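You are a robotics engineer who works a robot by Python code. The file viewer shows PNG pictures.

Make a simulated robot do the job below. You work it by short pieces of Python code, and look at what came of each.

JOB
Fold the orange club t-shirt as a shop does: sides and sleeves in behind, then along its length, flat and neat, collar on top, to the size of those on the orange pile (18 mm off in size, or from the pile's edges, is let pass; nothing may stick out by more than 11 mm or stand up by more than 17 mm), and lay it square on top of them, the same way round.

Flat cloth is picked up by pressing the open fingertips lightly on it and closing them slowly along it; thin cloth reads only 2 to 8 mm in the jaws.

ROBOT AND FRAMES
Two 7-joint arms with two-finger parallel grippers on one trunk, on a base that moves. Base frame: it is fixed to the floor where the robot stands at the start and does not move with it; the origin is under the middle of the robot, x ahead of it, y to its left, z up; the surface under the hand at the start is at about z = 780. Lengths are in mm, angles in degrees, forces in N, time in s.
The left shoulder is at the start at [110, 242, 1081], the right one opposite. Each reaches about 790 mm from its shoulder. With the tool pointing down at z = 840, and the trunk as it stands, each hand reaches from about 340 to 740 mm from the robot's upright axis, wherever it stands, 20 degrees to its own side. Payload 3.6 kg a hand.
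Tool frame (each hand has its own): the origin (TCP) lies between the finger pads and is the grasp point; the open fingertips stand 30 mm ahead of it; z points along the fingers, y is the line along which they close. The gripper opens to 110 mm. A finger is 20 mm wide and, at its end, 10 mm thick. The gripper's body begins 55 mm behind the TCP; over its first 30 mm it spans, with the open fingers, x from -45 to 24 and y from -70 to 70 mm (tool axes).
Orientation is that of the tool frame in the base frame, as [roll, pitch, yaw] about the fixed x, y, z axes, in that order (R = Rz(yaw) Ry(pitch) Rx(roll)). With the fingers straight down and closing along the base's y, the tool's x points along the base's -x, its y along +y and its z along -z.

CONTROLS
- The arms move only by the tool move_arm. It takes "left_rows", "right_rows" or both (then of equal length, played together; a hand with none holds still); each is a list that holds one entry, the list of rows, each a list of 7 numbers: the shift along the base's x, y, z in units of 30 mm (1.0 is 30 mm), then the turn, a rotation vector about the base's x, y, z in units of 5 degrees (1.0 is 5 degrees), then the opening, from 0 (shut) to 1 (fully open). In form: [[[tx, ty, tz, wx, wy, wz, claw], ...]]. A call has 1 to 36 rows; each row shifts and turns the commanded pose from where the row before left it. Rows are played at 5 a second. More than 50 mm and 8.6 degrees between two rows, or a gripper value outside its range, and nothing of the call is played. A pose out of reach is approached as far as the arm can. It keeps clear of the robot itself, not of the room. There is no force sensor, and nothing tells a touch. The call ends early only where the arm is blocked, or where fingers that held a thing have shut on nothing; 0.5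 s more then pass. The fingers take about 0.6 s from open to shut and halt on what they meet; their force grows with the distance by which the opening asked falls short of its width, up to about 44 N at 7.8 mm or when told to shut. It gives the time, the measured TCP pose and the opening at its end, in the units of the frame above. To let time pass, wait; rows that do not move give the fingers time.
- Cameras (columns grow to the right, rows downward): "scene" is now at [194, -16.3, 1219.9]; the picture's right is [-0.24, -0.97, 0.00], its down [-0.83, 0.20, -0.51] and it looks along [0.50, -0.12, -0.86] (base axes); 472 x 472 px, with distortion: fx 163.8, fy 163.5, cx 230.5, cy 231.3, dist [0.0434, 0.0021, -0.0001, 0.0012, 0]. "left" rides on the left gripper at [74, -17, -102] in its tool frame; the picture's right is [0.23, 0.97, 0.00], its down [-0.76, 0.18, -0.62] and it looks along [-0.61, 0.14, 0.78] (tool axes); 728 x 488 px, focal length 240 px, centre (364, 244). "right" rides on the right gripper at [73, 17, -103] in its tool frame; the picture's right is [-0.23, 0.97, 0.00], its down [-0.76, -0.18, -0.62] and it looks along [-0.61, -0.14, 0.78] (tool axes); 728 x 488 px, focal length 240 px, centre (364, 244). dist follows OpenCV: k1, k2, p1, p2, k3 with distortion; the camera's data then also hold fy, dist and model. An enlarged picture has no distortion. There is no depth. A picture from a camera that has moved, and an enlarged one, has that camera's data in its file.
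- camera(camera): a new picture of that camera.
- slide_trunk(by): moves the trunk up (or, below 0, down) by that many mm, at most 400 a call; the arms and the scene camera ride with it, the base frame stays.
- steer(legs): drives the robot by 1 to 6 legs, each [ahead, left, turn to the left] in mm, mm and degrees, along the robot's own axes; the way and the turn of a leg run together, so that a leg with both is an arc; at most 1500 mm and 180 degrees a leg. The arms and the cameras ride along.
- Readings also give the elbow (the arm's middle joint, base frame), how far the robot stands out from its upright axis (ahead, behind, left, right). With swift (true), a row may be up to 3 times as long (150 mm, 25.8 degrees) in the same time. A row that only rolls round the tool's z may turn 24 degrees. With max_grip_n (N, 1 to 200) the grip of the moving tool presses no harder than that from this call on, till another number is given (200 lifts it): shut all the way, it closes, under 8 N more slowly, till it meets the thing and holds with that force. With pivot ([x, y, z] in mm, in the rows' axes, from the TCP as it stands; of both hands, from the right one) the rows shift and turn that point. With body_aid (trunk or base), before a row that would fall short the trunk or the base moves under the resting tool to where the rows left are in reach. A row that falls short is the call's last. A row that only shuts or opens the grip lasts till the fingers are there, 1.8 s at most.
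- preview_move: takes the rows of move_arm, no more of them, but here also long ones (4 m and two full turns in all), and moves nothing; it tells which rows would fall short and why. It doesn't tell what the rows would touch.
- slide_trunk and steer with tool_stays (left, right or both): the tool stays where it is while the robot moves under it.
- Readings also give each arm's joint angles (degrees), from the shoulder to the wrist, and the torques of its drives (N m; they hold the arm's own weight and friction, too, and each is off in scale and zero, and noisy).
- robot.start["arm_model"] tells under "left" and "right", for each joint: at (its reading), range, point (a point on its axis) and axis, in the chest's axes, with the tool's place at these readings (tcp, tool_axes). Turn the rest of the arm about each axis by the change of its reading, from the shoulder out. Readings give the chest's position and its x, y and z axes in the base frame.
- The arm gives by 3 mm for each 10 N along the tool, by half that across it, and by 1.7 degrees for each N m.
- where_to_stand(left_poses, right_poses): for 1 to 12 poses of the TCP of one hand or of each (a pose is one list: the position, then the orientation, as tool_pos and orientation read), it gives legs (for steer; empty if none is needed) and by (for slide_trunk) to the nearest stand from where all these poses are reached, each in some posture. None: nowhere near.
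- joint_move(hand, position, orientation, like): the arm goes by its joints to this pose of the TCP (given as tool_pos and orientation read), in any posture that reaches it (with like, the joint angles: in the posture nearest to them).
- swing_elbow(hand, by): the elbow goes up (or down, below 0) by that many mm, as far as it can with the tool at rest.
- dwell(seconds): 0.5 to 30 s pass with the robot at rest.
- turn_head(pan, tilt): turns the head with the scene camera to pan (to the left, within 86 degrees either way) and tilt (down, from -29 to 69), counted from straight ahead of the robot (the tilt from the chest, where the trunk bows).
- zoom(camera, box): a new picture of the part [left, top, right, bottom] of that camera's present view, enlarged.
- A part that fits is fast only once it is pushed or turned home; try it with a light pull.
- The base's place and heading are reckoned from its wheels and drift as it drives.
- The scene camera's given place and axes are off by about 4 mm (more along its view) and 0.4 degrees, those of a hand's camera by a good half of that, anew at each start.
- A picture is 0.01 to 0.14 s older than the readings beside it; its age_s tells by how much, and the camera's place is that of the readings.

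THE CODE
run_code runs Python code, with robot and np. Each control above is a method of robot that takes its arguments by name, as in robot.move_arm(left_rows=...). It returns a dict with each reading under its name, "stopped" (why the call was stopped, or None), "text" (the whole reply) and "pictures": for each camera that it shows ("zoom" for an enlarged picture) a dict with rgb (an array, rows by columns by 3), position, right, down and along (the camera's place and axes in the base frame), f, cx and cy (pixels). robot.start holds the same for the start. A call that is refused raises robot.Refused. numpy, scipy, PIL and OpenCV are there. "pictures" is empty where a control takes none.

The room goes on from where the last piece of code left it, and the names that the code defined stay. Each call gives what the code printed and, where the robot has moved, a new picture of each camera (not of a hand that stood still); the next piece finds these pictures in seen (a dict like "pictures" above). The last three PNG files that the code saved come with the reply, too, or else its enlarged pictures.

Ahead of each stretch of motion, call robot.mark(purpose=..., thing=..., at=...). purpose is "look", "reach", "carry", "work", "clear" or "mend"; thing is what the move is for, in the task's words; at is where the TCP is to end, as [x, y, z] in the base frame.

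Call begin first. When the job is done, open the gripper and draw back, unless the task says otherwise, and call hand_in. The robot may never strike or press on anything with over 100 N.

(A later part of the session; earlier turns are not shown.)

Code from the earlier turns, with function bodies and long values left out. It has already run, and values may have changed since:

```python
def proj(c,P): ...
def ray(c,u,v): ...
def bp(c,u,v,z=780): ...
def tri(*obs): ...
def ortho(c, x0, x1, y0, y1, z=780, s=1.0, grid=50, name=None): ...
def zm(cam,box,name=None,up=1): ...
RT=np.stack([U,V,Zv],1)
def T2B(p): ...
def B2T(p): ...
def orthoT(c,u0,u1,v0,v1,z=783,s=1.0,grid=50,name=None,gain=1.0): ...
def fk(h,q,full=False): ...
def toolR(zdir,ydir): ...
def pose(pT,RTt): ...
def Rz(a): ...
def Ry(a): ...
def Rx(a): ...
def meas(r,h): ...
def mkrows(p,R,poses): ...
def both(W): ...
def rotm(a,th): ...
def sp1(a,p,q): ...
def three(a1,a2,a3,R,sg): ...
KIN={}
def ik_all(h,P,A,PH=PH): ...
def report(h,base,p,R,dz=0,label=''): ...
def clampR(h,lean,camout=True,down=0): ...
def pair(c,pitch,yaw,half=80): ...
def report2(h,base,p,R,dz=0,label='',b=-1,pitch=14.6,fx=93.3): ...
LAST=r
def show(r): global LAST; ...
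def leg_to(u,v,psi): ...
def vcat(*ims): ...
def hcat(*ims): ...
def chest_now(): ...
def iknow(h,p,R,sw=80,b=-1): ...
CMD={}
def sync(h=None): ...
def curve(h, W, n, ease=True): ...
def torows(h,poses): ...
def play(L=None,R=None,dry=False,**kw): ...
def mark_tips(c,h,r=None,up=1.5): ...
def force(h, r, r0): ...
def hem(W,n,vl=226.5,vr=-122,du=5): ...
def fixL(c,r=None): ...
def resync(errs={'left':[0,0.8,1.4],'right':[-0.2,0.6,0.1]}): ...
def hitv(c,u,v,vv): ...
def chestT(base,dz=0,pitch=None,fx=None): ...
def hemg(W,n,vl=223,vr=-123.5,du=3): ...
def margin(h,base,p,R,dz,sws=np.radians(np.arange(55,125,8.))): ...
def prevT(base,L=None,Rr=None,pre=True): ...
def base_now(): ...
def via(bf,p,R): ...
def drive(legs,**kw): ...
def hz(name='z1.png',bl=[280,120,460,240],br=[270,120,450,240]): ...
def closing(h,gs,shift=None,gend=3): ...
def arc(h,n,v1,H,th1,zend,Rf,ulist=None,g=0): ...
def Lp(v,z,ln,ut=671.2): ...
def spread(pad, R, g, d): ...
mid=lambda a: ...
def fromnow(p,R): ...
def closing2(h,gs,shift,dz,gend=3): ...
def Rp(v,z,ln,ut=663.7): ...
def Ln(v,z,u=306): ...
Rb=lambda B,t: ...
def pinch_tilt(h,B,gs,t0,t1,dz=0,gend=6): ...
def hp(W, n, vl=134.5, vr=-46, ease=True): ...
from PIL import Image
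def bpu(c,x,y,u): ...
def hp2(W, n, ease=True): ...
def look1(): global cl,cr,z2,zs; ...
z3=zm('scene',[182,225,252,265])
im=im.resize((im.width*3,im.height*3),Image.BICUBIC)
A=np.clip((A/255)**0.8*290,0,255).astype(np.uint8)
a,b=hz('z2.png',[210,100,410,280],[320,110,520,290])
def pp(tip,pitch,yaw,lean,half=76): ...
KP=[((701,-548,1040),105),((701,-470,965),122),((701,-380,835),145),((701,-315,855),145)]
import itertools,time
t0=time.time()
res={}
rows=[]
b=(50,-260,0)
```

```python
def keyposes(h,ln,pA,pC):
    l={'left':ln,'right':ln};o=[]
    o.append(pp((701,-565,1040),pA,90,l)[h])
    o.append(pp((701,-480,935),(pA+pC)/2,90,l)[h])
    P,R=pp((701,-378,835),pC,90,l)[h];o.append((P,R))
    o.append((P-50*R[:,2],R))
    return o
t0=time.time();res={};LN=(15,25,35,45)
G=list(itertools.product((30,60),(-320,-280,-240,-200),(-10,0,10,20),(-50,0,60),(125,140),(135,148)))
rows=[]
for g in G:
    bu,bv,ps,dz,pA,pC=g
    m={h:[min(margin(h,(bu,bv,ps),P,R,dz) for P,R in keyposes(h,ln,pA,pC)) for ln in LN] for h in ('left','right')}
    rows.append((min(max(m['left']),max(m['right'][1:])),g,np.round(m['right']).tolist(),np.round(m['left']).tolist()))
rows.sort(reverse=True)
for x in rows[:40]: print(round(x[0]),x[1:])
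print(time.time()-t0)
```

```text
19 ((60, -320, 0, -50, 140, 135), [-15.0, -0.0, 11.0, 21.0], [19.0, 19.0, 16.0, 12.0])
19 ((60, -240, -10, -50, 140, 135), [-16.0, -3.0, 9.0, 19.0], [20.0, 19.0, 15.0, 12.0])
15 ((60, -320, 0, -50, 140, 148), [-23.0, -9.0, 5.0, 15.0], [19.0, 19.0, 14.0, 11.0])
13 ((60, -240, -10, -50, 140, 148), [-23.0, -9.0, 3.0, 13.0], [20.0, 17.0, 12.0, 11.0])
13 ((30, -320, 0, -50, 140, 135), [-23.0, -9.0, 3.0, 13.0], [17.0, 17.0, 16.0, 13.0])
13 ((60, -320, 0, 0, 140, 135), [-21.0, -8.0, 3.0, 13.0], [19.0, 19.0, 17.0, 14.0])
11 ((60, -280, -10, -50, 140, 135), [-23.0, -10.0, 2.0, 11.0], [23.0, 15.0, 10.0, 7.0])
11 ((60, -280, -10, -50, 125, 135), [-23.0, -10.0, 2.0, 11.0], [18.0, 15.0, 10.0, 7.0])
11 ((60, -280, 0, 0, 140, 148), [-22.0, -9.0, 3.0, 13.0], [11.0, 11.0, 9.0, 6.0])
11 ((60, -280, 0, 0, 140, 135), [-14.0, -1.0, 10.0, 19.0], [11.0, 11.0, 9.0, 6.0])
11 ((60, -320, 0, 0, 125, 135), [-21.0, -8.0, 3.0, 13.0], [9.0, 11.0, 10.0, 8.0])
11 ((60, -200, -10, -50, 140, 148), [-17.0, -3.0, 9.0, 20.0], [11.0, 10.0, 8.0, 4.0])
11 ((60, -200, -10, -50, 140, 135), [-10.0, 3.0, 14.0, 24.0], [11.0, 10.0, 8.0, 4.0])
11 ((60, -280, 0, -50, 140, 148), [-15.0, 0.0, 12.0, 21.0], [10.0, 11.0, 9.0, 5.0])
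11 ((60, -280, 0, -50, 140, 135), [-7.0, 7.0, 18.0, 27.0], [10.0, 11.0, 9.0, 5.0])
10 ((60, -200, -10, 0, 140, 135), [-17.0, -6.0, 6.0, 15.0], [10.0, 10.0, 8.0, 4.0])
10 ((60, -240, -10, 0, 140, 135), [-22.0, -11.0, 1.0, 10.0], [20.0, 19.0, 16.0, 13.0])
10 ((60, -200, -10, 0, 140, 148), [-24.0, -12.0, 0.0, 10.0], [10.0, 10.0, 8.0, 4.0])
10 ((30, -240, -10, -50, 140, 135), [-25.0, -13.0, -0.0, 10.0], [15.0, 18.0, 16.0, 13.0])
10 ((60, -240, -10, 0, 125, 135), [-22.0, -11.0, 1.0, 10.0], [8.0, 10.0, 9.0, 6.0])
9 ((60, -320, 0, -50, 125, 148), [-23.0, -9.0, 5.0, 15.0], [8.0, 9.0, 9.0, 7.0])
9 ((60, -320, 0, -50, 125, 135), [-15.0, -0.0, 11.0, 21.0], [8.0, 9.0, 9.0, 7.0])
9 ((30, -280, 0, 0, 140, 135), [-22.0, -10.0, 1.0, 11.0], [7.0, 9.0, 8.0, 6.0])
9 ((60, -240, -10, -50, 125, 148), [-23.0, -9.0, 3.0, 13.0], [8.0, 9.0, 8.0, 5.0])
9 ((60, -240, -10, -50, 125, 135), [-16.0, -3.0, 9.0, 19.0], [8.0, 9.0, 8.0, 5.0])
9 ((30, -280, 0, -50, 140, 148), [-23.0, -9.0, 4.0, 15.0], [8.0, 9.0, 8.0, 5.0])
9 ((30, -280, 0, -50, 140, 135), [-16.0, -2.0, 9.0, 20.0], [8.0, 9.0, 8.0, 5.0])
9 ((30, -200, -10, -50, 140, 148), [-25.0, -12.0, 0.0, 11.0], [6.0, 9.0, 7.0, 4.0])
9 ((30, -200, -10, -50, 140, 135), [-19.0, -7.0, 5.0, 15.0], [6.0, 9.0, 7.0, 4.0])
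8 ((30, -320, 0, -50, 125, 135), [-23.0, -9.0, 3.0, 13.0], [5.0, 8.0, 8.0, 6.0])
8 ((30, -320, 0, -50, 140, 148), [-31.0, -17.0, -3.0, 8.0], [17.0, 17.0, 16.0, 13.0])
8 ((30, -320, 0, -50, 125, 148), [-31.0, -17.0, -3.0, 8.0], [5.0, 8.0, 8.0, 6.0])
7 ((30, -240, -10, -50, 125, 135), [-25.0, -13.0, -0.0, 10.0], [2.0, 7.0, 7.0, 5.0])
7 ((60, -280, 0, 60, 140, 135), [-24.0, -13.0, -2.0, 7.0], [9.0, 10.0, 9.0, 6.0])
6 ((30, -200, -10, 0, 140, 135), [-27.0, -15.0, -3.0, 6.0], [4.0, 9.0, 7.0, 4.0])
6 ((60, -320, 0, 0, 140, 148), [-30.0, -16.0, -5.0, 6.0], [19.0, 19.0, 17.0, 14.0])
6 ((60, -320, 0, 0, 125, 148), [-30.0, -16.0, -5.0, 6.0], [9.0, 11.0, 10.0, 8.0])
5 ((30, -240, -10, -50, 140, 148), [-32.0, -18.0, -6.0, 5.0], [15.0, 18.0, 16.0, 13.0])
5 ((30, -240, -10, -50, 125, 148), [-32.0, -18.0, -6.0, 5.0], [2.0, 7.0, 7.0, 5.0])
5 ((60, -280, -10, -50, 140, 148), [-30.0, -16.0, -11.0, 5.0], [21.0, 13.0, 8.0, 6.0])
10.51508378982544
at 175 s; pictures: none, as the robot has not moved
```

```python
def hand_pts(h,P,R):
    s=-17 if h=='left' else 17
    L=[((0,0,20),14),((0,0,-5),18),((0,0,-30),22)]+[((-10,y,-70),30) for y in (-45,-22,0,22,45)]+[((0,0,z),44) for z in (-100,-125,-150)]+[((0,0,-190),56),((74,s,-102),26),((-40,0,-75),22)]
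    return np.array([P+R@np.array(x,float) for x,_ in L]),np.array([r for _,r in L],float)
def arm_pts(h,base,dz,P,R,sw):
    c,C=chestT(base,dz);o=ik_all(h,C.T@(P-c),C.T@R,np.radians(np.array(sw,float)))
    if o is None: return None
    S=C@KIN[h]['S']+c;W=P-190*R[:,2];out=[]
    rg=KIN[h]['rng']
    for i in range(len(sw)):
        E=C@o['elbow'][i]+c
        pts=np.vstack([S+(E-S)*np.linspace(0,1,6)[:,None],E+(W-E)*np.linspace(0,1,11)[1:,None]])
        rr=np.r_[70,60,55,55,55,60,np.linspace(52,44,10)]
        q=o[-1][i] if -1 in o else np.full(7,np.nan)
        m=np.nan_to_num(np.minimum(q-rg[:,0],rg[:,1]-q)[[0,1,2,4,5,6]].min(),nan=-30)
        out.append((pts,rr,m,E,q))
    return out,o['D']
def clear(base,dz,PL,PR,swR=(35,55,75),swL=(65,)):
    aL=arm_pts('left',base,dz,*PL,swL);aR=arm_pts('right',base,dz,*PR,swR)
    if aL is None or aR is None: return None
    hl,rl=hand_pts('left',*PL);hr,rr=hand_pts('right',*PR)
    A=np.vstack([hl,aL[0][0][0]]);ra=np.r_[rl,aL[0][0][1]];res=[]
    for pts,r2,m,E,q in aR[0]:
        B=np.vstack([hr,pts]);rb=np.r_[rr,r2]
        d=(np.linalg.norm(A[:,None]-B[None],axis=2)-ra[:,None]-rb[None]).min()
        res.append((d,(B[:,1]-rb).min()+630,846-(B[:,0]+rb).max(),m))
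    return np.array(res),aL[1],aR[1],aL[0][0][2]
def tp(h,tip,pitch,lean,yaw=90):
    R=Rz(yaw)@Ry(pitch)@clampR(h,lean);return np.array(tip,float)-30*R[:,2],R
def score(c):
    if c is None: return -99
    r,DL,DR,mL=c
    return min(r[:,0].min(),r[:,1].min()-10,r[:,2].min()-5,2*r[:,3].min(),2*mL,580-DL,580-DR)
t0=time.time()
for nm,vv,zz in (('land',-562,1030),('final',-378,835)):
  rows=[]
  for bu,bv,ps,dz,lL,lR,pL,pR in itertools.product((55,),(-260,-200,-140,-80),(-20,-10,0,10),(0,),(15,28),(28,),(145,162),(95,110,125)):
    c=clear((bu,bv,ps),dz,tp('left',(626,vv+5,zz),pL,lL),tp('right',(776,vv,zz),pR,lR))
    rows.append((score(c),(bu,bv,ps,dz,lL,lR,pL,pR),c))
  rows.sort(key=lambda x:-x[0]);print(nm)
  for s,g,c in rows[:14]: print(round(s),g,c[0].T.round().astype(int).tolist(),round(c[1]),round(c[2]),round(c[3]))
print(time.time()-t0)
```

```text
land
-10 (55, -140, -10, 0, 15, 28, 162, 95) [[19, 33, 42], [0, 0, 0], [41, 41, 41], [25, 26, 24]] 565 586 2
-10 (55, -140, -10, 0, 28, 28, 162, 95) [[0, 19, 34], [0, 0, 0], [41, 41, 41], [25, 26, 24]] 550 586 0
-14 (55, -140, -10, 0, 15, 28, 162, 110) [[-14, 5, 14], [24, 24, 24], [41, 41, 41], [25, 29, 31]] 565 573 2
-15 (55, -140, -10, 0, 15, 28, 145, 95) [[-10, 5, 12], [0, 0, 0], [41, 41, 41], [25, 26, 24]] 591 586 -7
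-16 (55, -200, -10, 0, 15, 28, 162, 110) [[-8, 5, 16], [24, 11, -6], [41, 41, 41], [30, 36, 40]] 520 566 14
-21 (55, -140, -10, 0, 28, 28, 145, 95) [[-21, -4, 6], [0, 0, 0], [41, 41, 41], [25, 26, 24]] 575 586 -8
-26 (55, -200, -10, 0, 28, 28, 162, 110) [[-26, -4, 10], [24, 11, -6], [41, 41, 41], [30, 36, 40]] 502 566 11
-30 (55, -140, -10, 0, 28, 28, 162, 110) [[-30, -6, 8], [24, 24, 24], [41, 41, 41], [25, 29, 31]] 550 573 0
-32 (55, -200, -10, 0, 15, 28, 145, 95) [[-2, 8, 17], [0, -9, -22], [41, 41, 41], [35, 37, 36]] 545 574 7
-32 (55, -200, -10, 0, 15, 28, 162, 95) [[27, 39, 49], [0, -9, -22], [41, 41, 41], [35, 37, 36]] 520 574 14
-32 (55, -200, -10, 0, 28, 28, 145, 95) [[-13, 1, 13], [0, -9, -22], [41, 41, 41], [35, 37, 36]] 526 574 5
-32 (55, -200, -10, 0, 28, 28, 162, 95) [[8, 30, 42], [0, -9, -22], [41, 41, 41], [35, 37, 36]] 502 574 11
-32 (55, -200, -10, 0, 15, 28, 145, 110) [[-32, -22, -12], [24, 11, -6], [41, 41, 41], [30, 36, 40]] 545 566 7
-35 (55, -260, -10, 0, 15, 28, 162, 125) [[-35, -28, -18], [43, 15, -7], [41, 41, 41], [17, 24, 29]] 479 564 25
final
34 (55, -140, 0, 0, 15, 28, 162, 95) [[56, 56, 56], [109, 69, 44], [41, 41, 41], [40, 50, 56]] 518 509 23
34 (55, -140, 0, 0, 28, 28, 162, 95) [[52, 64, 64], [109, 69, 44], [41, 41, 41], [40, 50, 56]] 495 509 23
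28 (55, -260, 0, 0, 15, 28, 162, 110) [[28, 37, 41], [58, 58, 56], [41, 41, 41], [18, 25, 30]] 466 544 43
28 (55, -80, -10, 0, 15, 28, 162, 95) [[53, 56, 56], [158, 127, 106], [41, 41, 41], [31, 38, 42]] 509 552 28
28 (55, -80, -10, 0, 28, 28, 162, 95) [[48, 61, 64], [158, 127, 106], [41, 41, 41], [31, 38, 42]] 491 552 26
27 (55, -140, -10, 0, 15, 28, 162, 95) [[56, 56, 56], [135, 102, 80], [41, 41, 41], [24, 31, 36]] 475 553 38
27 (55, -140, -10, 0, 28, 28, 162, 95) [[53, 64, 64], [135, 102, 80], [41, 41, 41], [24, 31, 36]] 453 553 37
27 (55, -260, 0, 0, 28, 28, 162, 110) [[27, 39, 51], [58, 58, 56], [41, 41, 41], [18, 25, 30]] 436 544 43
25 (55, -140, -10, 0, 15, 28, 145, 95) [[25, 35, 40], [135, 102, 80], [41, 41, 41], [24, 31, 36]] 473 553 34
24 (55, -80, 0, 0, 28, 28, 162, 95) [[48, 64, 64], [131, 93, 72], [41, 41, 41], [44, 49, 53]] 533 510 12
24 (55, -140, 0, 0, 15, 28, 145, 95) [[24, 37, 40], [109, 69, 44], [41, 41, 41], [40, 50, 56]] 517 509 19
23 (55, -80, 0, 0, 15, 28, 162, 95) [[52, 56, 56], [131, 93, 72], [41, 41, 41], [44, 49, 53]] 552 510 12
23 (55, -140, -10, 0, 28, 28, 145, 95) [[23, 35, 47], [135, 102, 80], [41, 41, 41], [24, 31, 36]] 451 553 32
22 (55, -200, 0, 0, 15, 28, 162, 110) [[22, 35, 41], [118, 88, 63], [41, 41, 41], [26, 35, 40]] 489 526 33
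0.6946167945861816
at 175 s; pictures: none, as the robot has not moved
```

```python
from scipy.optimize import differential_evolution
def chain(x,half=78,sw=(45,65,85)):
    bu,bv,ps,dz,lL,lR,pL,pR,pL2,pR2=x
    b=(bu,bv,ps)
    offL=12*np.sin(np.radians(min(pL,180)-90));offR=12*np.sin(np.radians(pR-90))
    c1=clear(b,dz,tp('left',(701-half,-578+offL,1022),pL,lL),tp('right',(701+half,-578+offR,1022),pR,lR),sw)
    c2=clear(b,dz,tp('left',(701-half,-378,835),pL2,lL),tp('right',(701+half,-378,835),pR2,lR),sw)
    return c1,c2
def obj(x,both=True):
    c1,c2=chain(x)
    s=min(score(c1),score(c2)) if both else score(c1)
    return -s+0.05*max(0,x[6]-x[7]-30)+0.05*max(0,x[8]-x[9]-30)+0.3*max(0,abs(x[4]-x[5])-12)
bd=[(30,65),(-280,-60),(-30,15),(-60,200),(0,35),(15,40),(140,185),(95,140),(135,160),(95,140)]
for both in (True,False):
  for seed in (0,1):
    t0=time.time();o=differential_evolution(obj,bd,args=(both,),seed=seed,maxiter=60,popsize=8,tol=0.01,polish=False)
    print(both,o.x.round(),round(-o.fun),round(time.time()-t0))
    for c in chain(o.x):
        print('  ',None if c is None else (c[0].T.round().astype(int).tolist(),round(c[1]),round(c[2]),round(c[3])))
```

```text
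True [  63. -131.  -13.   33.   19.   35.  183.  119.  156.  101.] 10 19
   ([[15, 28, 39], [26, 26, 25], [55, 55, 55], [19, 25, 29]], 562, 563, 7)
   ([[29, 32, 32], [139, 113, 99], [55, 55, 55], [22, 28, 30]], 472, 562, 39)
True [  65. -148.  -11.   23.   16.   29.  185.  121.  140.   98.] 12 21
   ([[15, 30, 42], [32, 32, 25], [40, 40, 40], [25, 31, 34]], 558, 565, 8)
   ([[16, 24, 31], [126, 101, 87], [40, 40, 40], [23, 29, 32]], 470, 562, 34)
False [  64. -142.  -12.   29.   17.   31.  184.  120.  141.  129.] 13 19
   ([[15, 29, 40], [30, 30, 25], [46, 46, 46], [23, 28, 32]], 560, 564, 8)
   ([[-29, -22, -15], [160, 160, 160], [46, 46, 46], [10, 14, 16]], 471, 586, 35)
False [  38. -158.  -10.    6.   15.   33.  184.  121.  144.  133.] 9 19
   ([[14, 24, 35], [31, 31, 23], [51, 51, 51], [22, 28, 31]], 565, 568, 7)
   ([[-33, -29, -25], [145, 145, 145], [51, 51, 51], [7, 11, 13]], 478, 592, 36)
at 175 s; pictures: none, as the robot has not moved
```

```python
robot.mark(purpose='work',thing='orange club t-shirt (lay the hem down)',at=list(T2B([210,46,797]).round()))
r=play(**hp2([(237,241,809,114,140.5,-48)],3))
robot.mark(purpose='clear',thing='orange club t-shirt',at=list(T2B([165,46,800]).round()))
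P={}
for key,h in (('L','left'),('R','right')):
    p,R,g=CMD[h];up=R[:,1]*np.sign(R[2,1])
    P[key]=[(p+up*(gg-3)/2+np.array([du,0,dz]),R,gg/110) for gg,du,dz in ((14,0,0),(26,0,0),(34,-3,-1),(36,-12,-3),(36,-24,-5),(36,-36,-6),(36,-43,-6))]
r=play(**P)
look1()
```

```text
t 176.5 stopped None
left T [209.7 143.9 797.1] z [0.91 0.   0.41] x [-0.  1. -0.] g 2.4 q [56.1, 25.5, -104.2, 96.1, -32.8, -121.8, 64.3] el [ 12. 398. 856.]
right T [213.5 -48.4 797.2] z [0.91 0.   0.4 ] x [ 0. -1.  0.] g 3.1 q [45.0, 26.4, -88.5, 95.5, -51.6, -103.4, 53.3] el [ -36. -307.  829.]
base T [-289.5   50.6] -0.5 chest [-199.2   49.2 1086. ] pitch -14.6 out [540.0, 320.0, 420.0, 420.0]
 err left [-0.5  3.4  1.2] [-0.1  0.   0. ] tq [9.5, -0.68, 4.99, 4.49, -0.84, -0.7, -0.05]
 err right [-0.8 -0.4  0.4] [-0.   0.2  0.1] tq [9.39, -0.09, 4.27, 4.4, -0.81, -0.56, 0.04]
t 178.5 stopped None
left T [160.6 143.6 805.8] z [ 0.91 -0.    0.41] x [ 0.  1. -0.] g 36.7 q [52.8, 27.2, -106.1, 103.6, -33.7, -128.7, 62.5] el [ -4. 407. 849.]
right T [164.2 -48.3 805.7] z [ 0.91 -0.    0.41] x [-0. -1.  0.] g 37.2 q [41.1, 28.6, -90.7, 103.3, -52.8, -108.8, 50.5] el [ -56. -317.  824.]
base T [-289.5   50.6] -0.5 chest [-199.5   49.1 1086.6] pitch -14.6 out [500.0, 320.0, 430.0, 420.0]
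 err left [0.1 3.1 0.8] [-0.2 -0.2 -0.1] tq [8.4, -0.84, 4.29, 4.58, -0.88, -0.66, 0.0]
 err right [-0.4 -0.3 -0.2] [ 0.   0.1 -0.1] tq [8.4, 0.57, 3.53, 4.96, -0.86, -0.58, 0.02]
at 179 s; pictures: scene, right, left, z1.png, o.png
```

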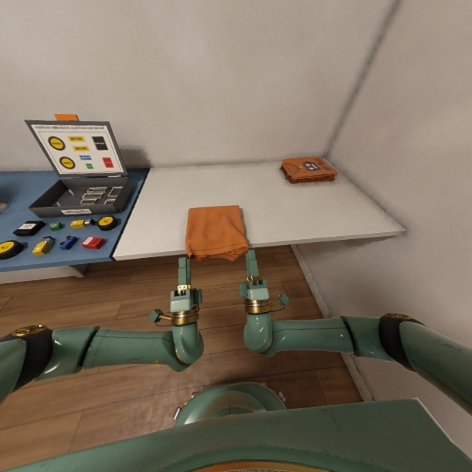

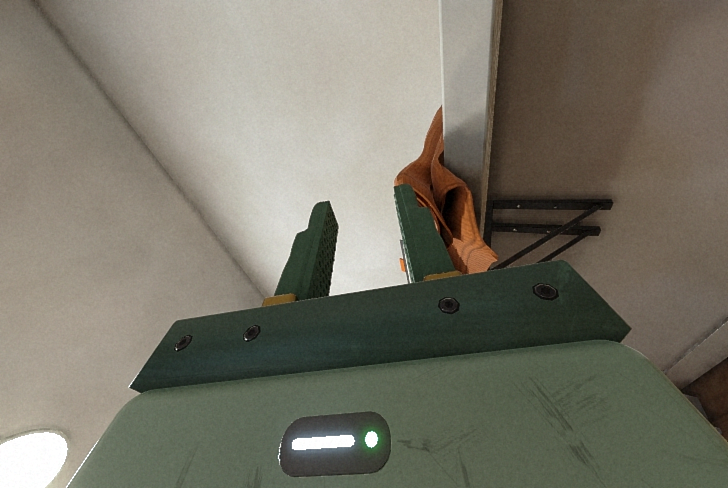

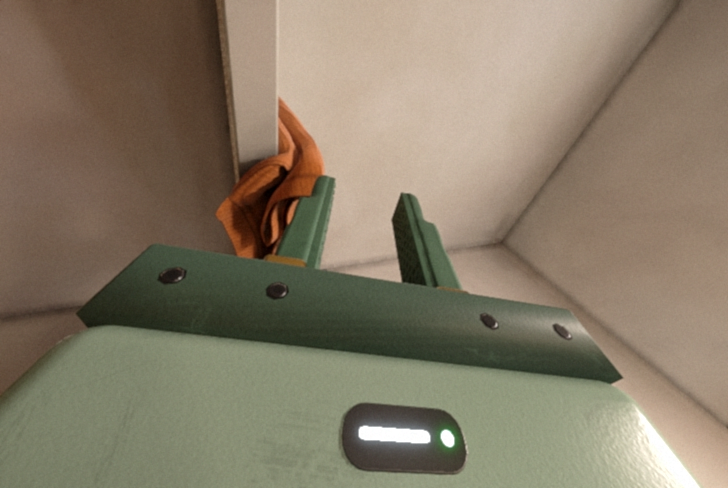

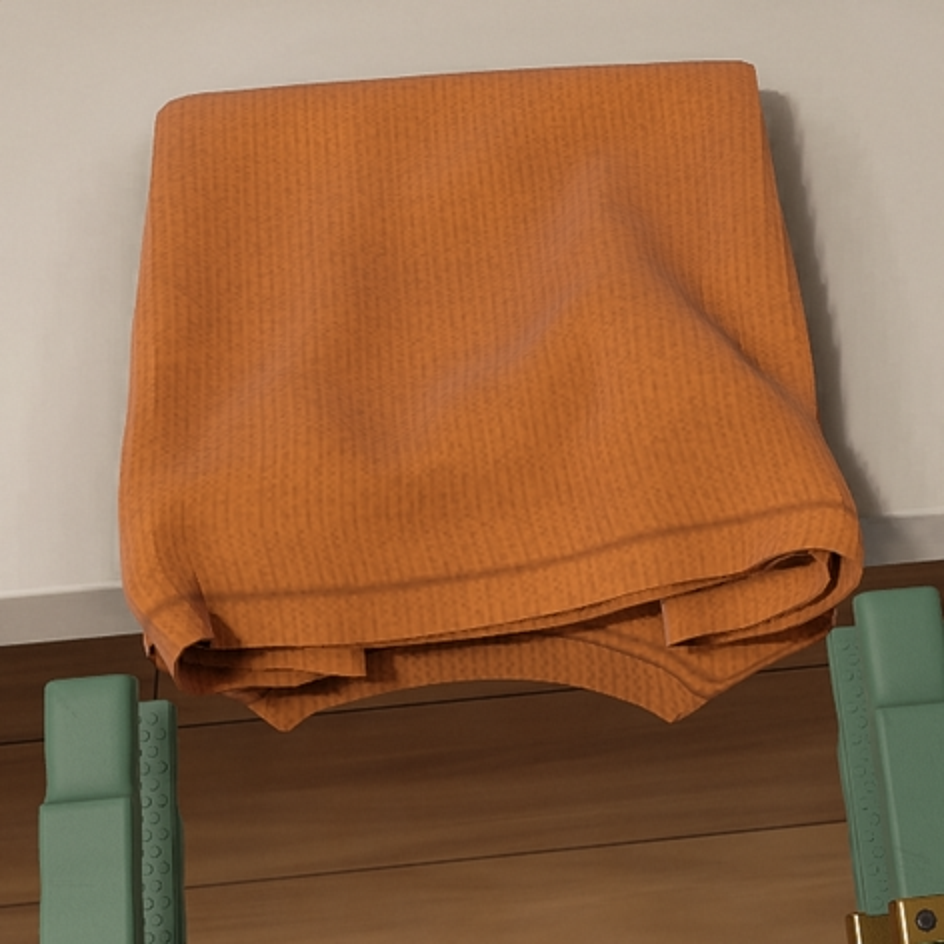

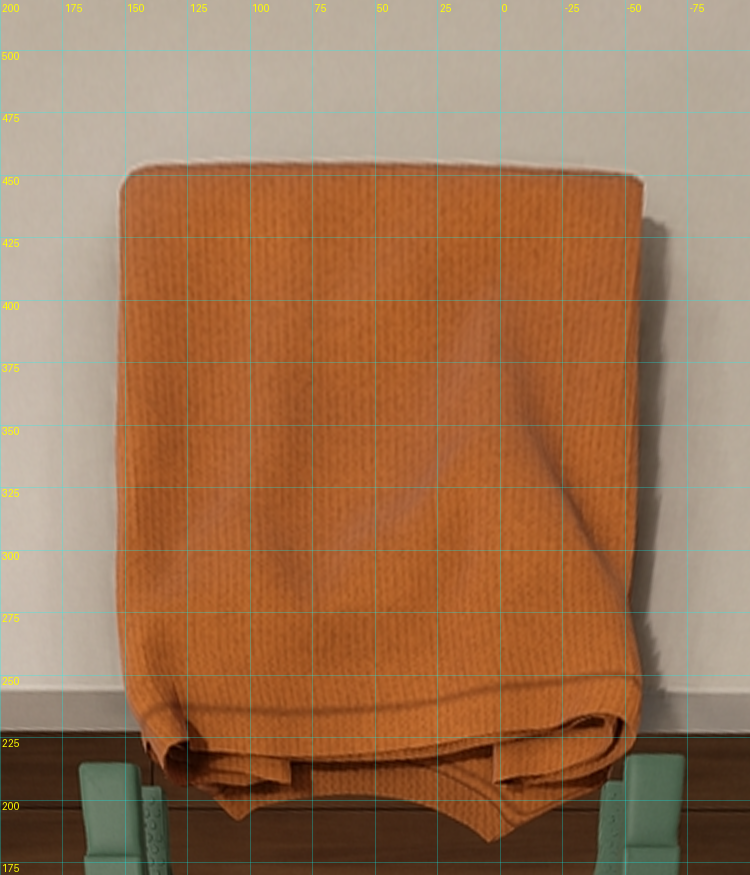

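```python
a=zm('left',[195,110,375,270],'z1.png',up=2);b=zm('right',[370,125,550,285],'z2.png',up=2)
z3=zm('scene',[178,222,254,272],'z3.png',up=3)
aL=fixL(a)
print(B2T(aL['position']),B2T(b['position']),B2T(z3['position']))
```

```text
[ 74.32437606 212.99405141 748.71745326] [  76.91252006 -121.36088438  747.6       ] [ -84.33827987   39.74864209 1234.5       ]
at 179 s; pictures: z1.png, z2.png, z3.png
```

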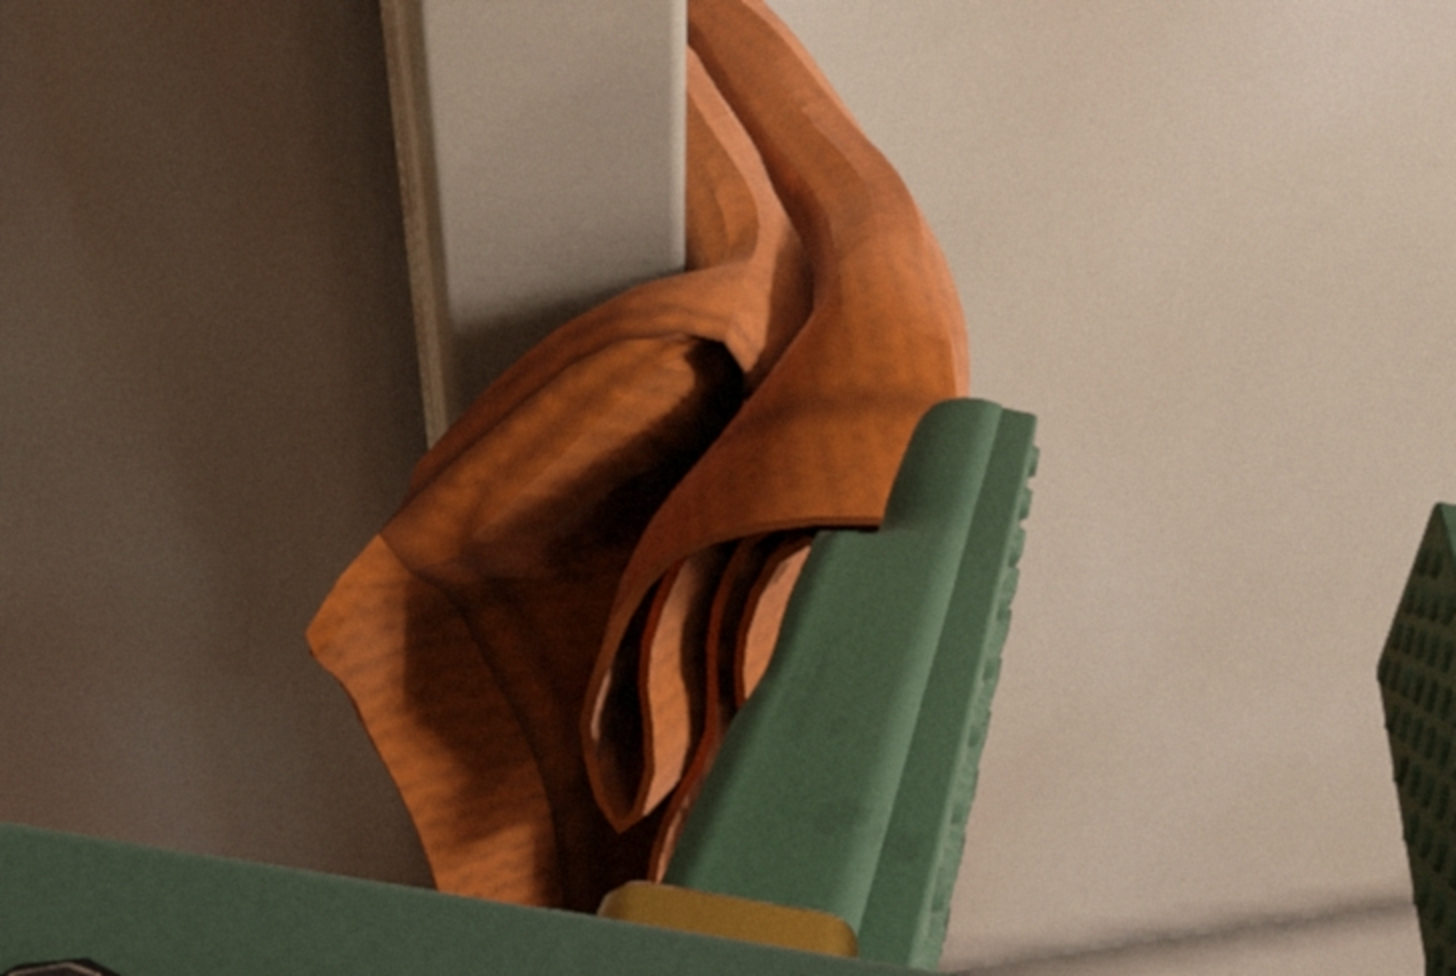

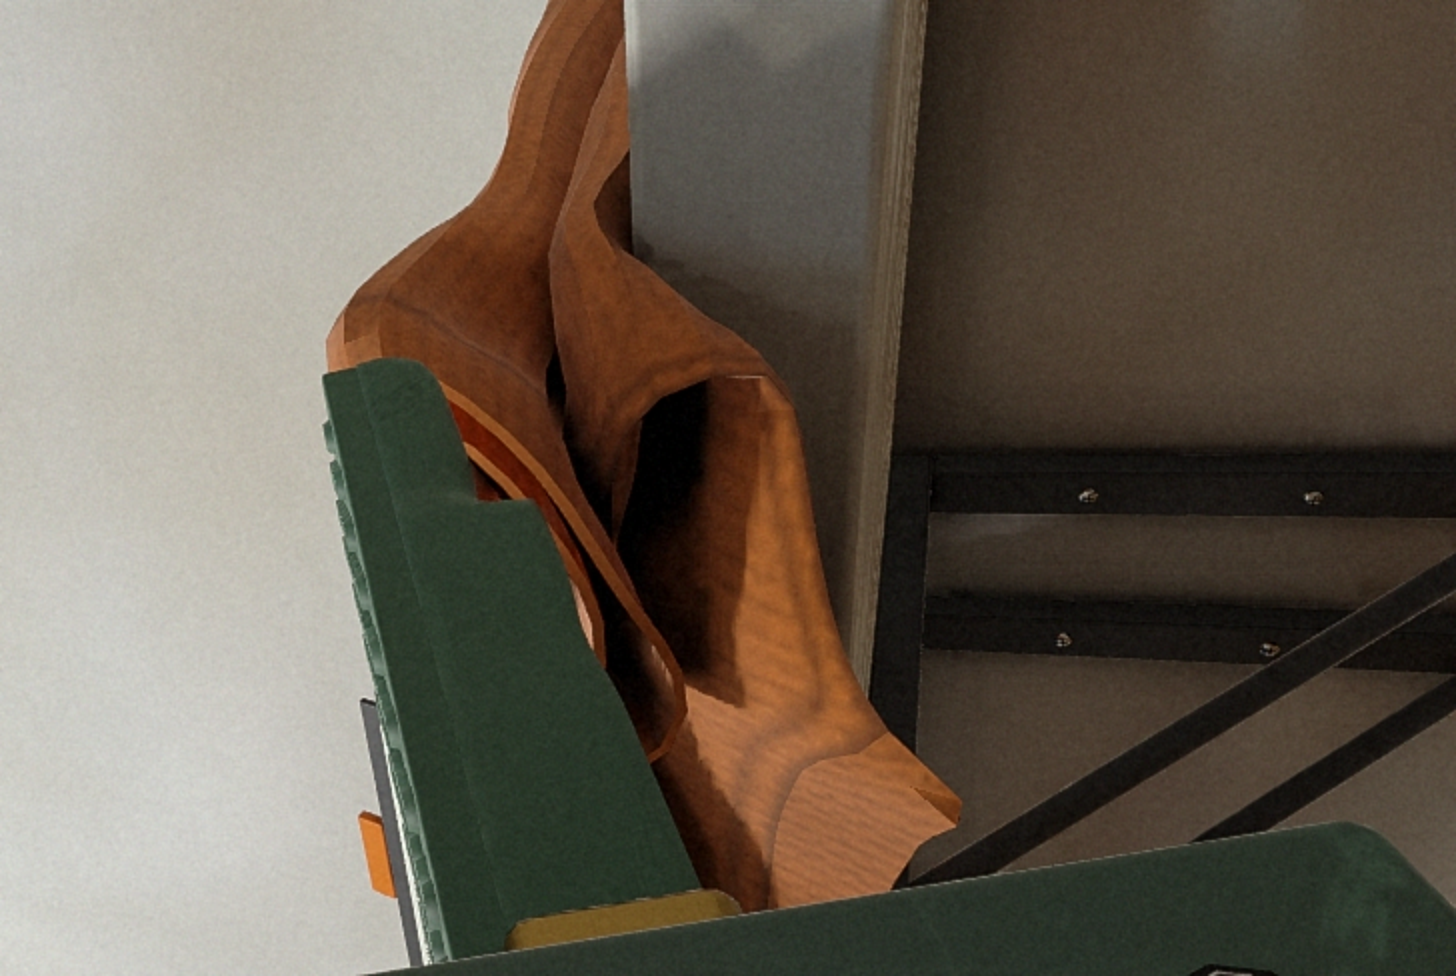

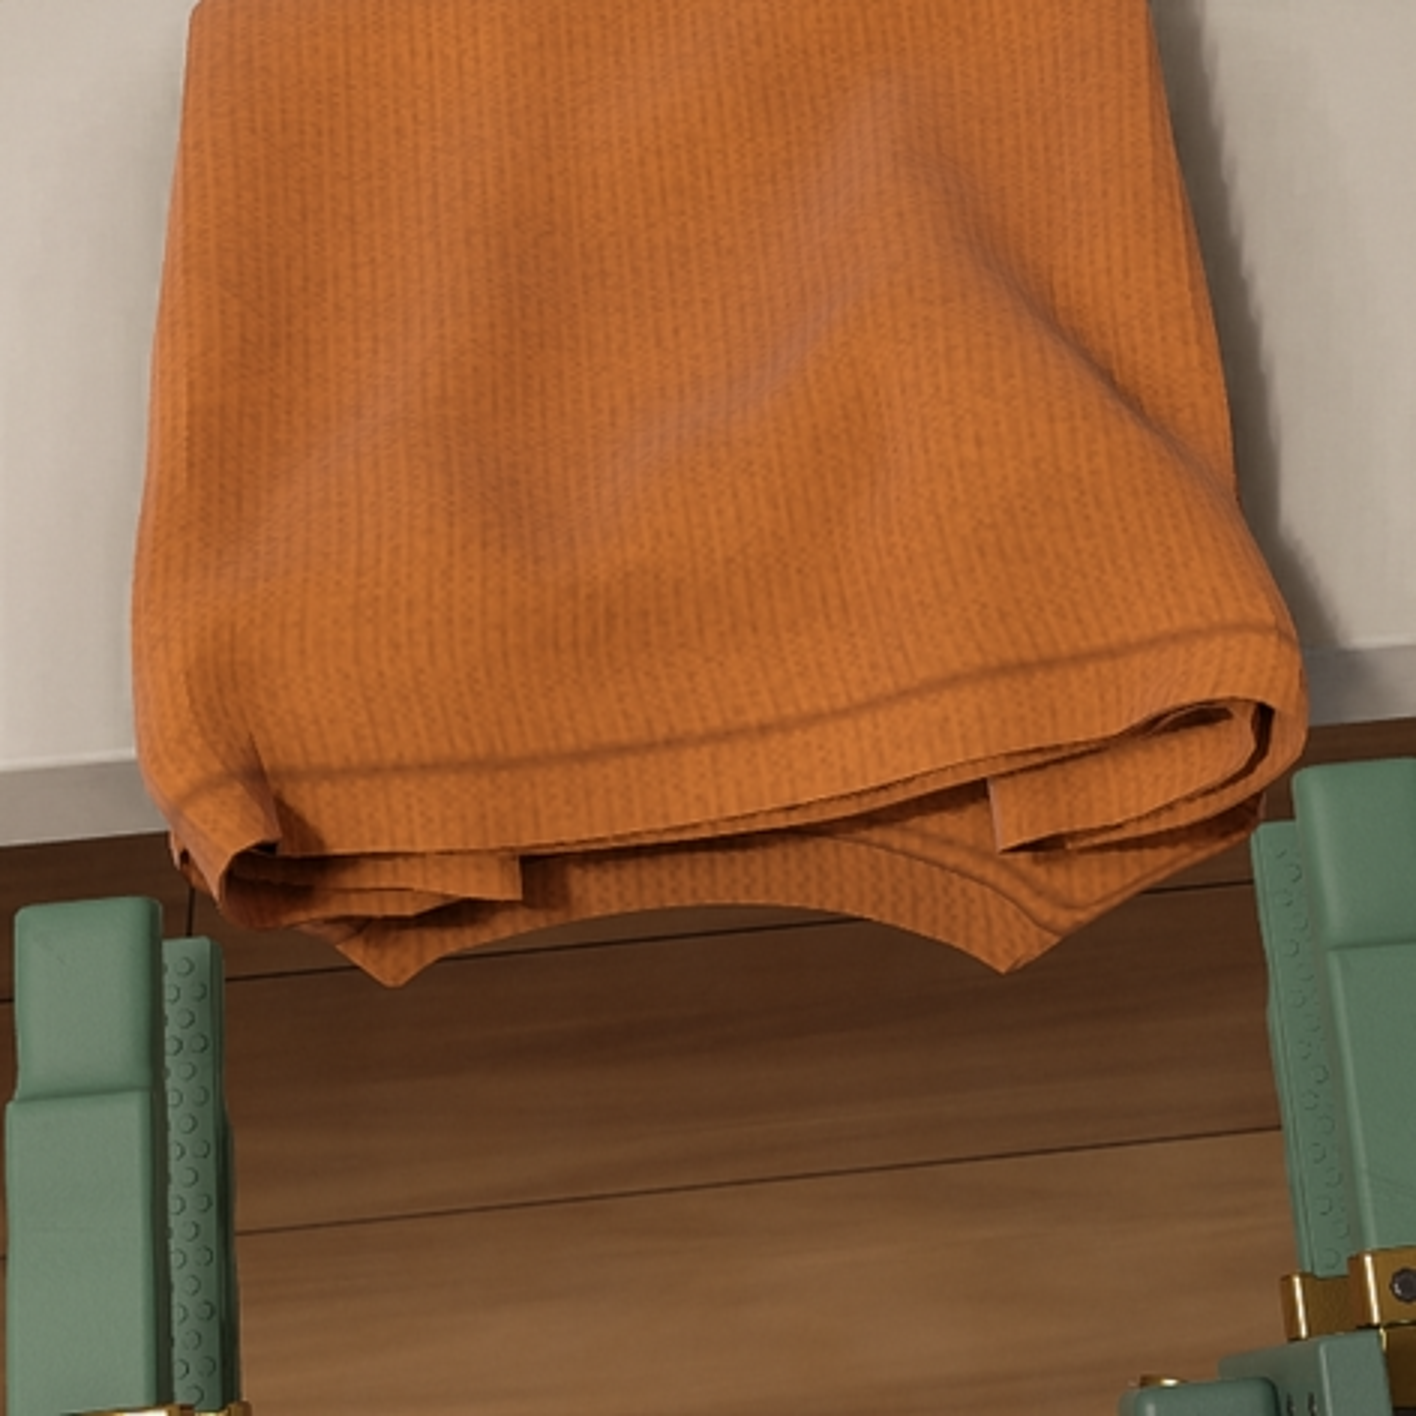

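```python
def T3(*o):
    P,res=tri(*o);return B2T(P).round(1),res
print('L collar tip',T3((aL,308/2,645/2),(z3,392/3,988/3)))
print('R collar tip',T3((b,960/2,812/2),(z3,1010/3,972/3)))
print('L collar seam',T3((aL,381/2,535/2),(z3,330/3,937/3)))
print('R collar seam',T3((b,888/2,733/2),(z3,1075/3,930/3)))
print('L flap end',T3((aL,620/2,830/2),(z3,520/3,897/3)))
print('R flap end',T3((b,675/2,735/2),(z3,1003/3,850/3)))
print('R shoulder',T3((b,770/2,380/2),(z3,1258/3,828/3)))
# table edge: rays in the u-z plane
def uz(c,x,y):
    d=RT.T@ray(c,x,y);p=B2T(c['position']);return p,d
def meet(c1,p1,c2,p2):
    a_,da=uz(c1,*p1);b_,db=uz(c2,*p2)
    A=np.array([[da[0],-db[0]],[da[2],-db[2]]]);t=np.linalg.solve(A,[b_[0]-a_[0],b_[2]-a_[2]]);return (a_+t[0]*da).round(1),(b_+t[1]*db).round(1)
print('top L',meet(aL,(686/2,200/2),z3,(80/3,760/3)))
print('bot L',meet(aL,(440/2,250/2),z3,(80/3,839/3)))
print('top R',meet(b,(631/2,200/2),z3,(1380/3,640/3)))
print('bot R',meet(b,(888/2,200/2),z3,(1380/3,720/3)))
im=mark_tips(z3,'left',up=2);im2=mark_tips(z3,'right',up=2);hcat(im,im2).save('z1.png')
hcat(mark_tips(aL,'left',up=1),mark_tips(b,'right',up=1)).save('z2.png')
```

```text
L collar tip (array([227.1, 112.3, 736.3]), array([2.1, 2.1]))
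R collar tip (array([213.9,   1.2, 739.7]), array([3.4, 3.4]))
L collar seam (array([234. , 122.1, 744.4]), array([2.7, 2.7]))
R collar seam (array([215.1, -10. , 748.1]), array([4.8, 4.8]))
L flap end (array([224.2,  85.1, 766.6]), array([2.2, 2.2]))
R flap end (array([221.6,   1.4, 770.2]), array([2.5, 2.5]))
R shoulder (array([226.2, -45.4, 761.7]), array([3.7, 3.7]))
top L (array([257.2, 150.3, 778. ]), array([257.2, 164.7, 778. ]))
bot L (array([258.3, 141.7, 751.8]), array([258.3, 170.5, 751.8]))
top R (array([256.3, -49.7, 779. ]), array([256.3, -75.6, 779. ]))
bot R (array([257.8, -47. , 751.3]), array([257.8, -78.6, 751.3]))
at 179 s; pictures: z1.png, z2.png
```

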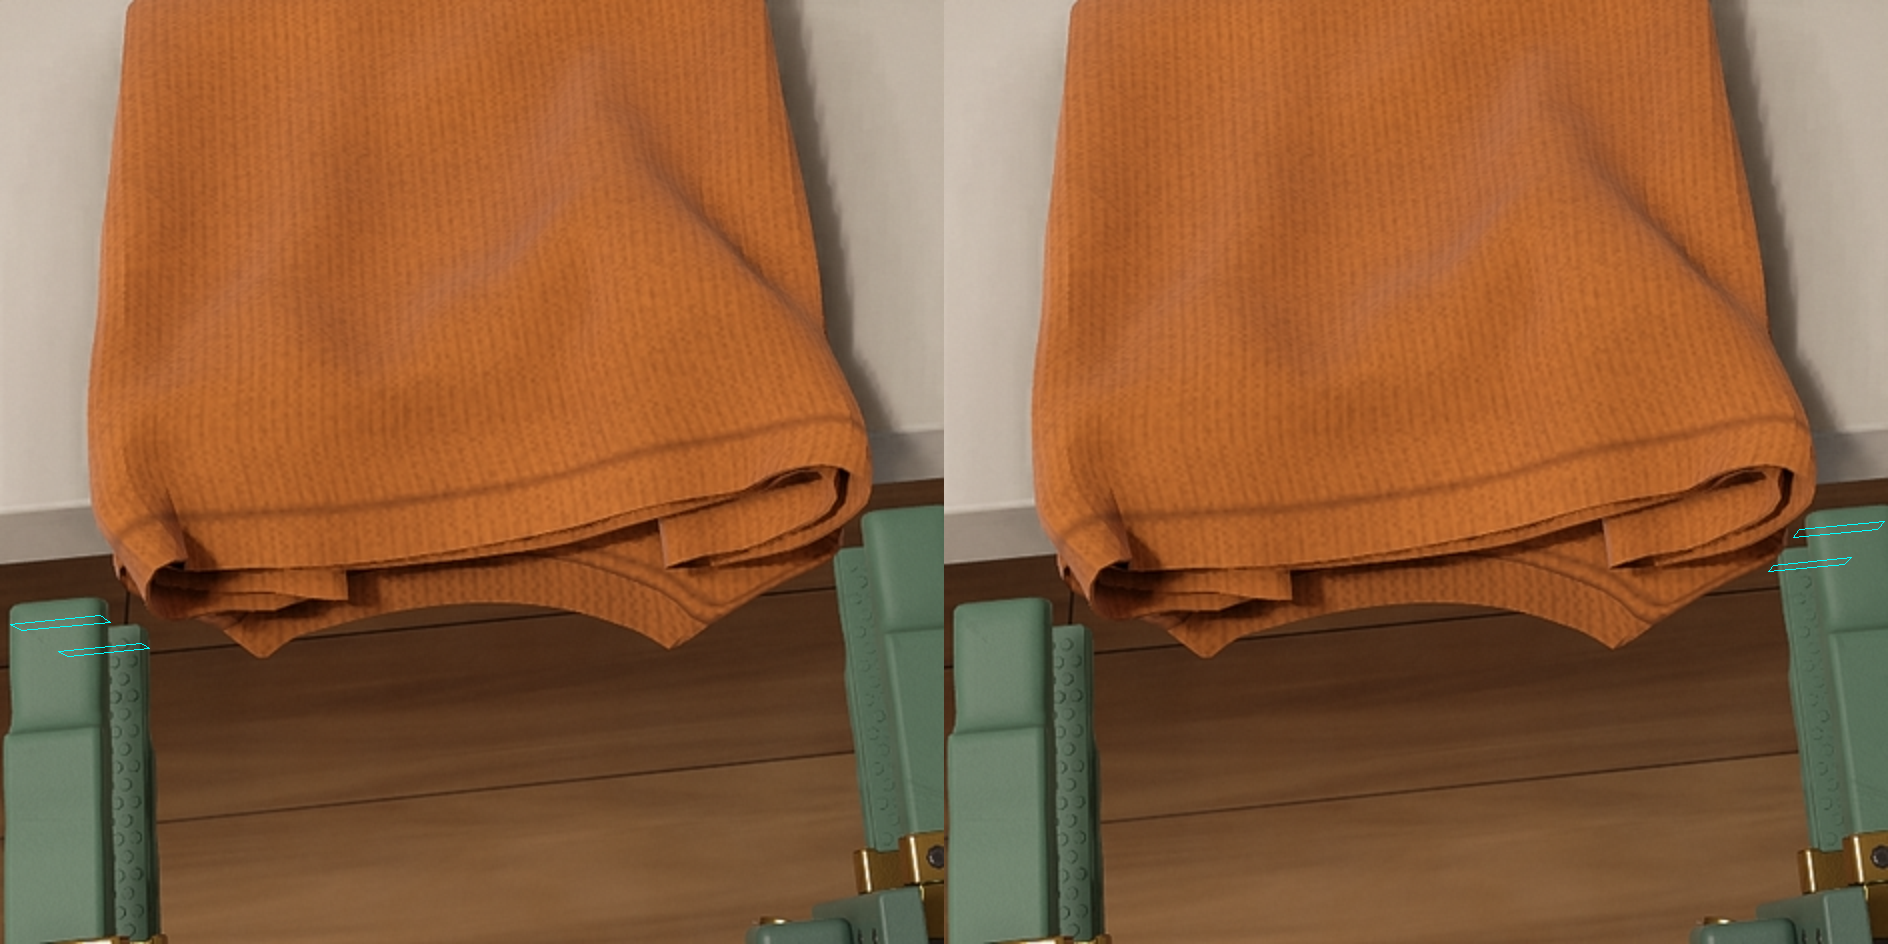

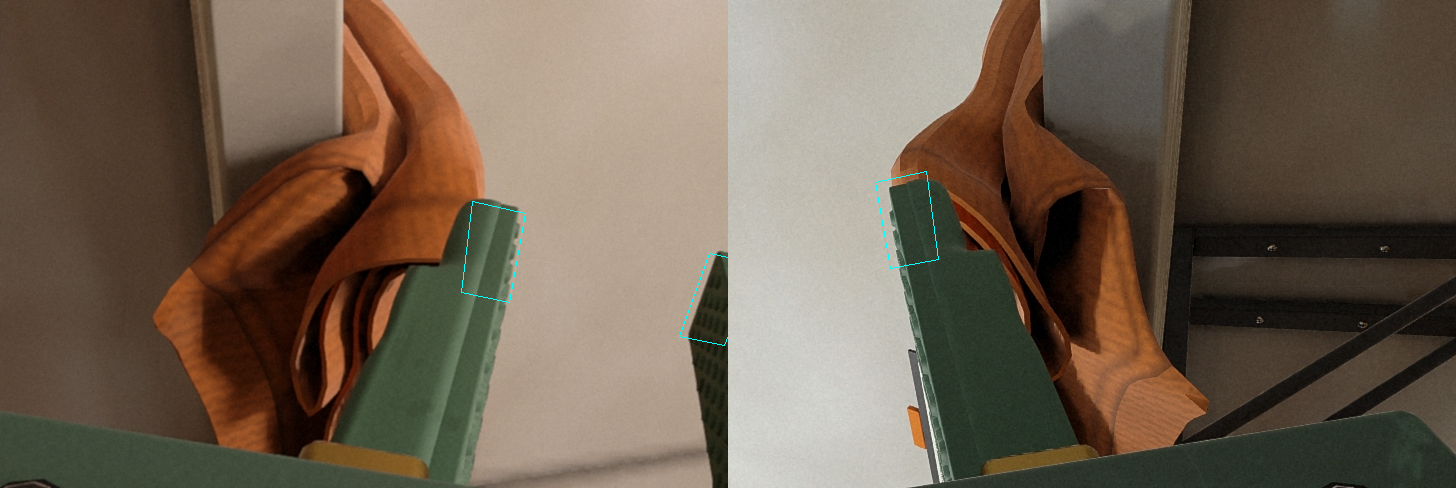

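```python
zp=zm('scene',[272,135,346,205],'z1.png',up=3)
orthoT(zp,560,850,-620,-290,z=812,s=3.5,grid=25,name='o.png')
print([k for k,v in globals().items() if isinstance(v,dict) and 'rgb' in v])
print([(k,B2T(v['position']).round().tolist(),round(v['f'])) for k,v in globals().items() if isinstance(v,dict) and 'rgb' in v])
```

```text
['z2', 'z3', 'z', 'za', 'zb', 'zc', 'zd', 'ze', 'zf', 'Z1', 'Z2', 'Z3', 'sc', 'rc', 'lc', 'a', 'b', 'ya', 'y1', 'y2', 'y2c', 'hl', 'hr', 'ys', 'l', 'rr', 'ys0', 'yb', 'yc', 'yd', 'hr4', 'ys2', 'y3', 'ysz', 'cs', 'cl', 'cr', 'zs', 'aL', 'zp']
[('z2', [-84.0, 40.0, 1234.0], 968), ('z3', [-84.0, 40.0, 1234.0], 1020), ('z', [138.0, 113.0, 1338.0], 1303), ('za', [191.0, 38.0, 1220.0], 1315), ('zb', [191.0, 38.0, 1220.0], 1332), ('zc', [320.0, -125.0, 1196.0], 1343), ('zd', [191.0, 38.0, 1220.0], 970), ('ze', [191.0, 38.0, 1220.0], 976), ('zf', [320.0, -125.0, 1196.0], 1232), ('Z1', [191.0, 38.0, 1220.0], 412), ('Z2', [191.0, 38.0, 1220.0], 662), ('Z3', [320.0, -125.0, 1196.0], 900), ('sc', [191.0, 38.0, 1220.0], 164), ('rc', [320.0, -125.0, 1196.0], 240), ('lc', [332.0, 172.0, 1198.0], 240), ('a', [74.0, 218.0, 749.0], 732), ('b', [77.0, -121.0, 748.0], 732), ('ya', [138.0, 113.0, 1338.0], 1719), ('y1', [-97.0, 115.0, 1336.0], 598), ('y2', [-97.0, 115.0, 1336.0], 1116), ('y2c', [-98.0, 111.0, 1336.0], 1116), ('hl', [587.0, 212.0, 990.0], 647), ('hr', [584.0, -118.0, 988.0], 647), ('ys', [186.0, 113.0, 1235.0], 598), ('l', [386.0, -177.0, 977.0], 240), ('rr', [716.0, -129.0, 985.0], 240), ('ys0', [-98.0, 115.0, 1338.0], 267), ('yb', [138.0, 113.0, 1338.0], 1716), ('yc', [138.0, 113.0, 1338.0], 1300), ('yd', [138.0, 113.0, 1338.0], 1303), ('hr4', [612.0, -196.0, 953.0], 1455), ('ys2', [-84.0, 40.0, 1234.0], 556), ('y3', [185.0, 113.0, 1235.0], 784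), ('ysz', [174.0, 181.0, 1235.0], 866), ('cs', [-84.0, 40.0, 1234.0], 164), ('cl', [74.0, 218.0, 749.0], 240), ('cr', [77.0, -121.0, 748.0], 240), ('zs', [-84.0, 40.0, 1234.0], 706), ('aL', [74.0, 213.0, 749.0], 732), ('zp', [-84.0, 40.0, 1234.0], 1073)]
at 179 s; pictures: z1.png, o.png
```

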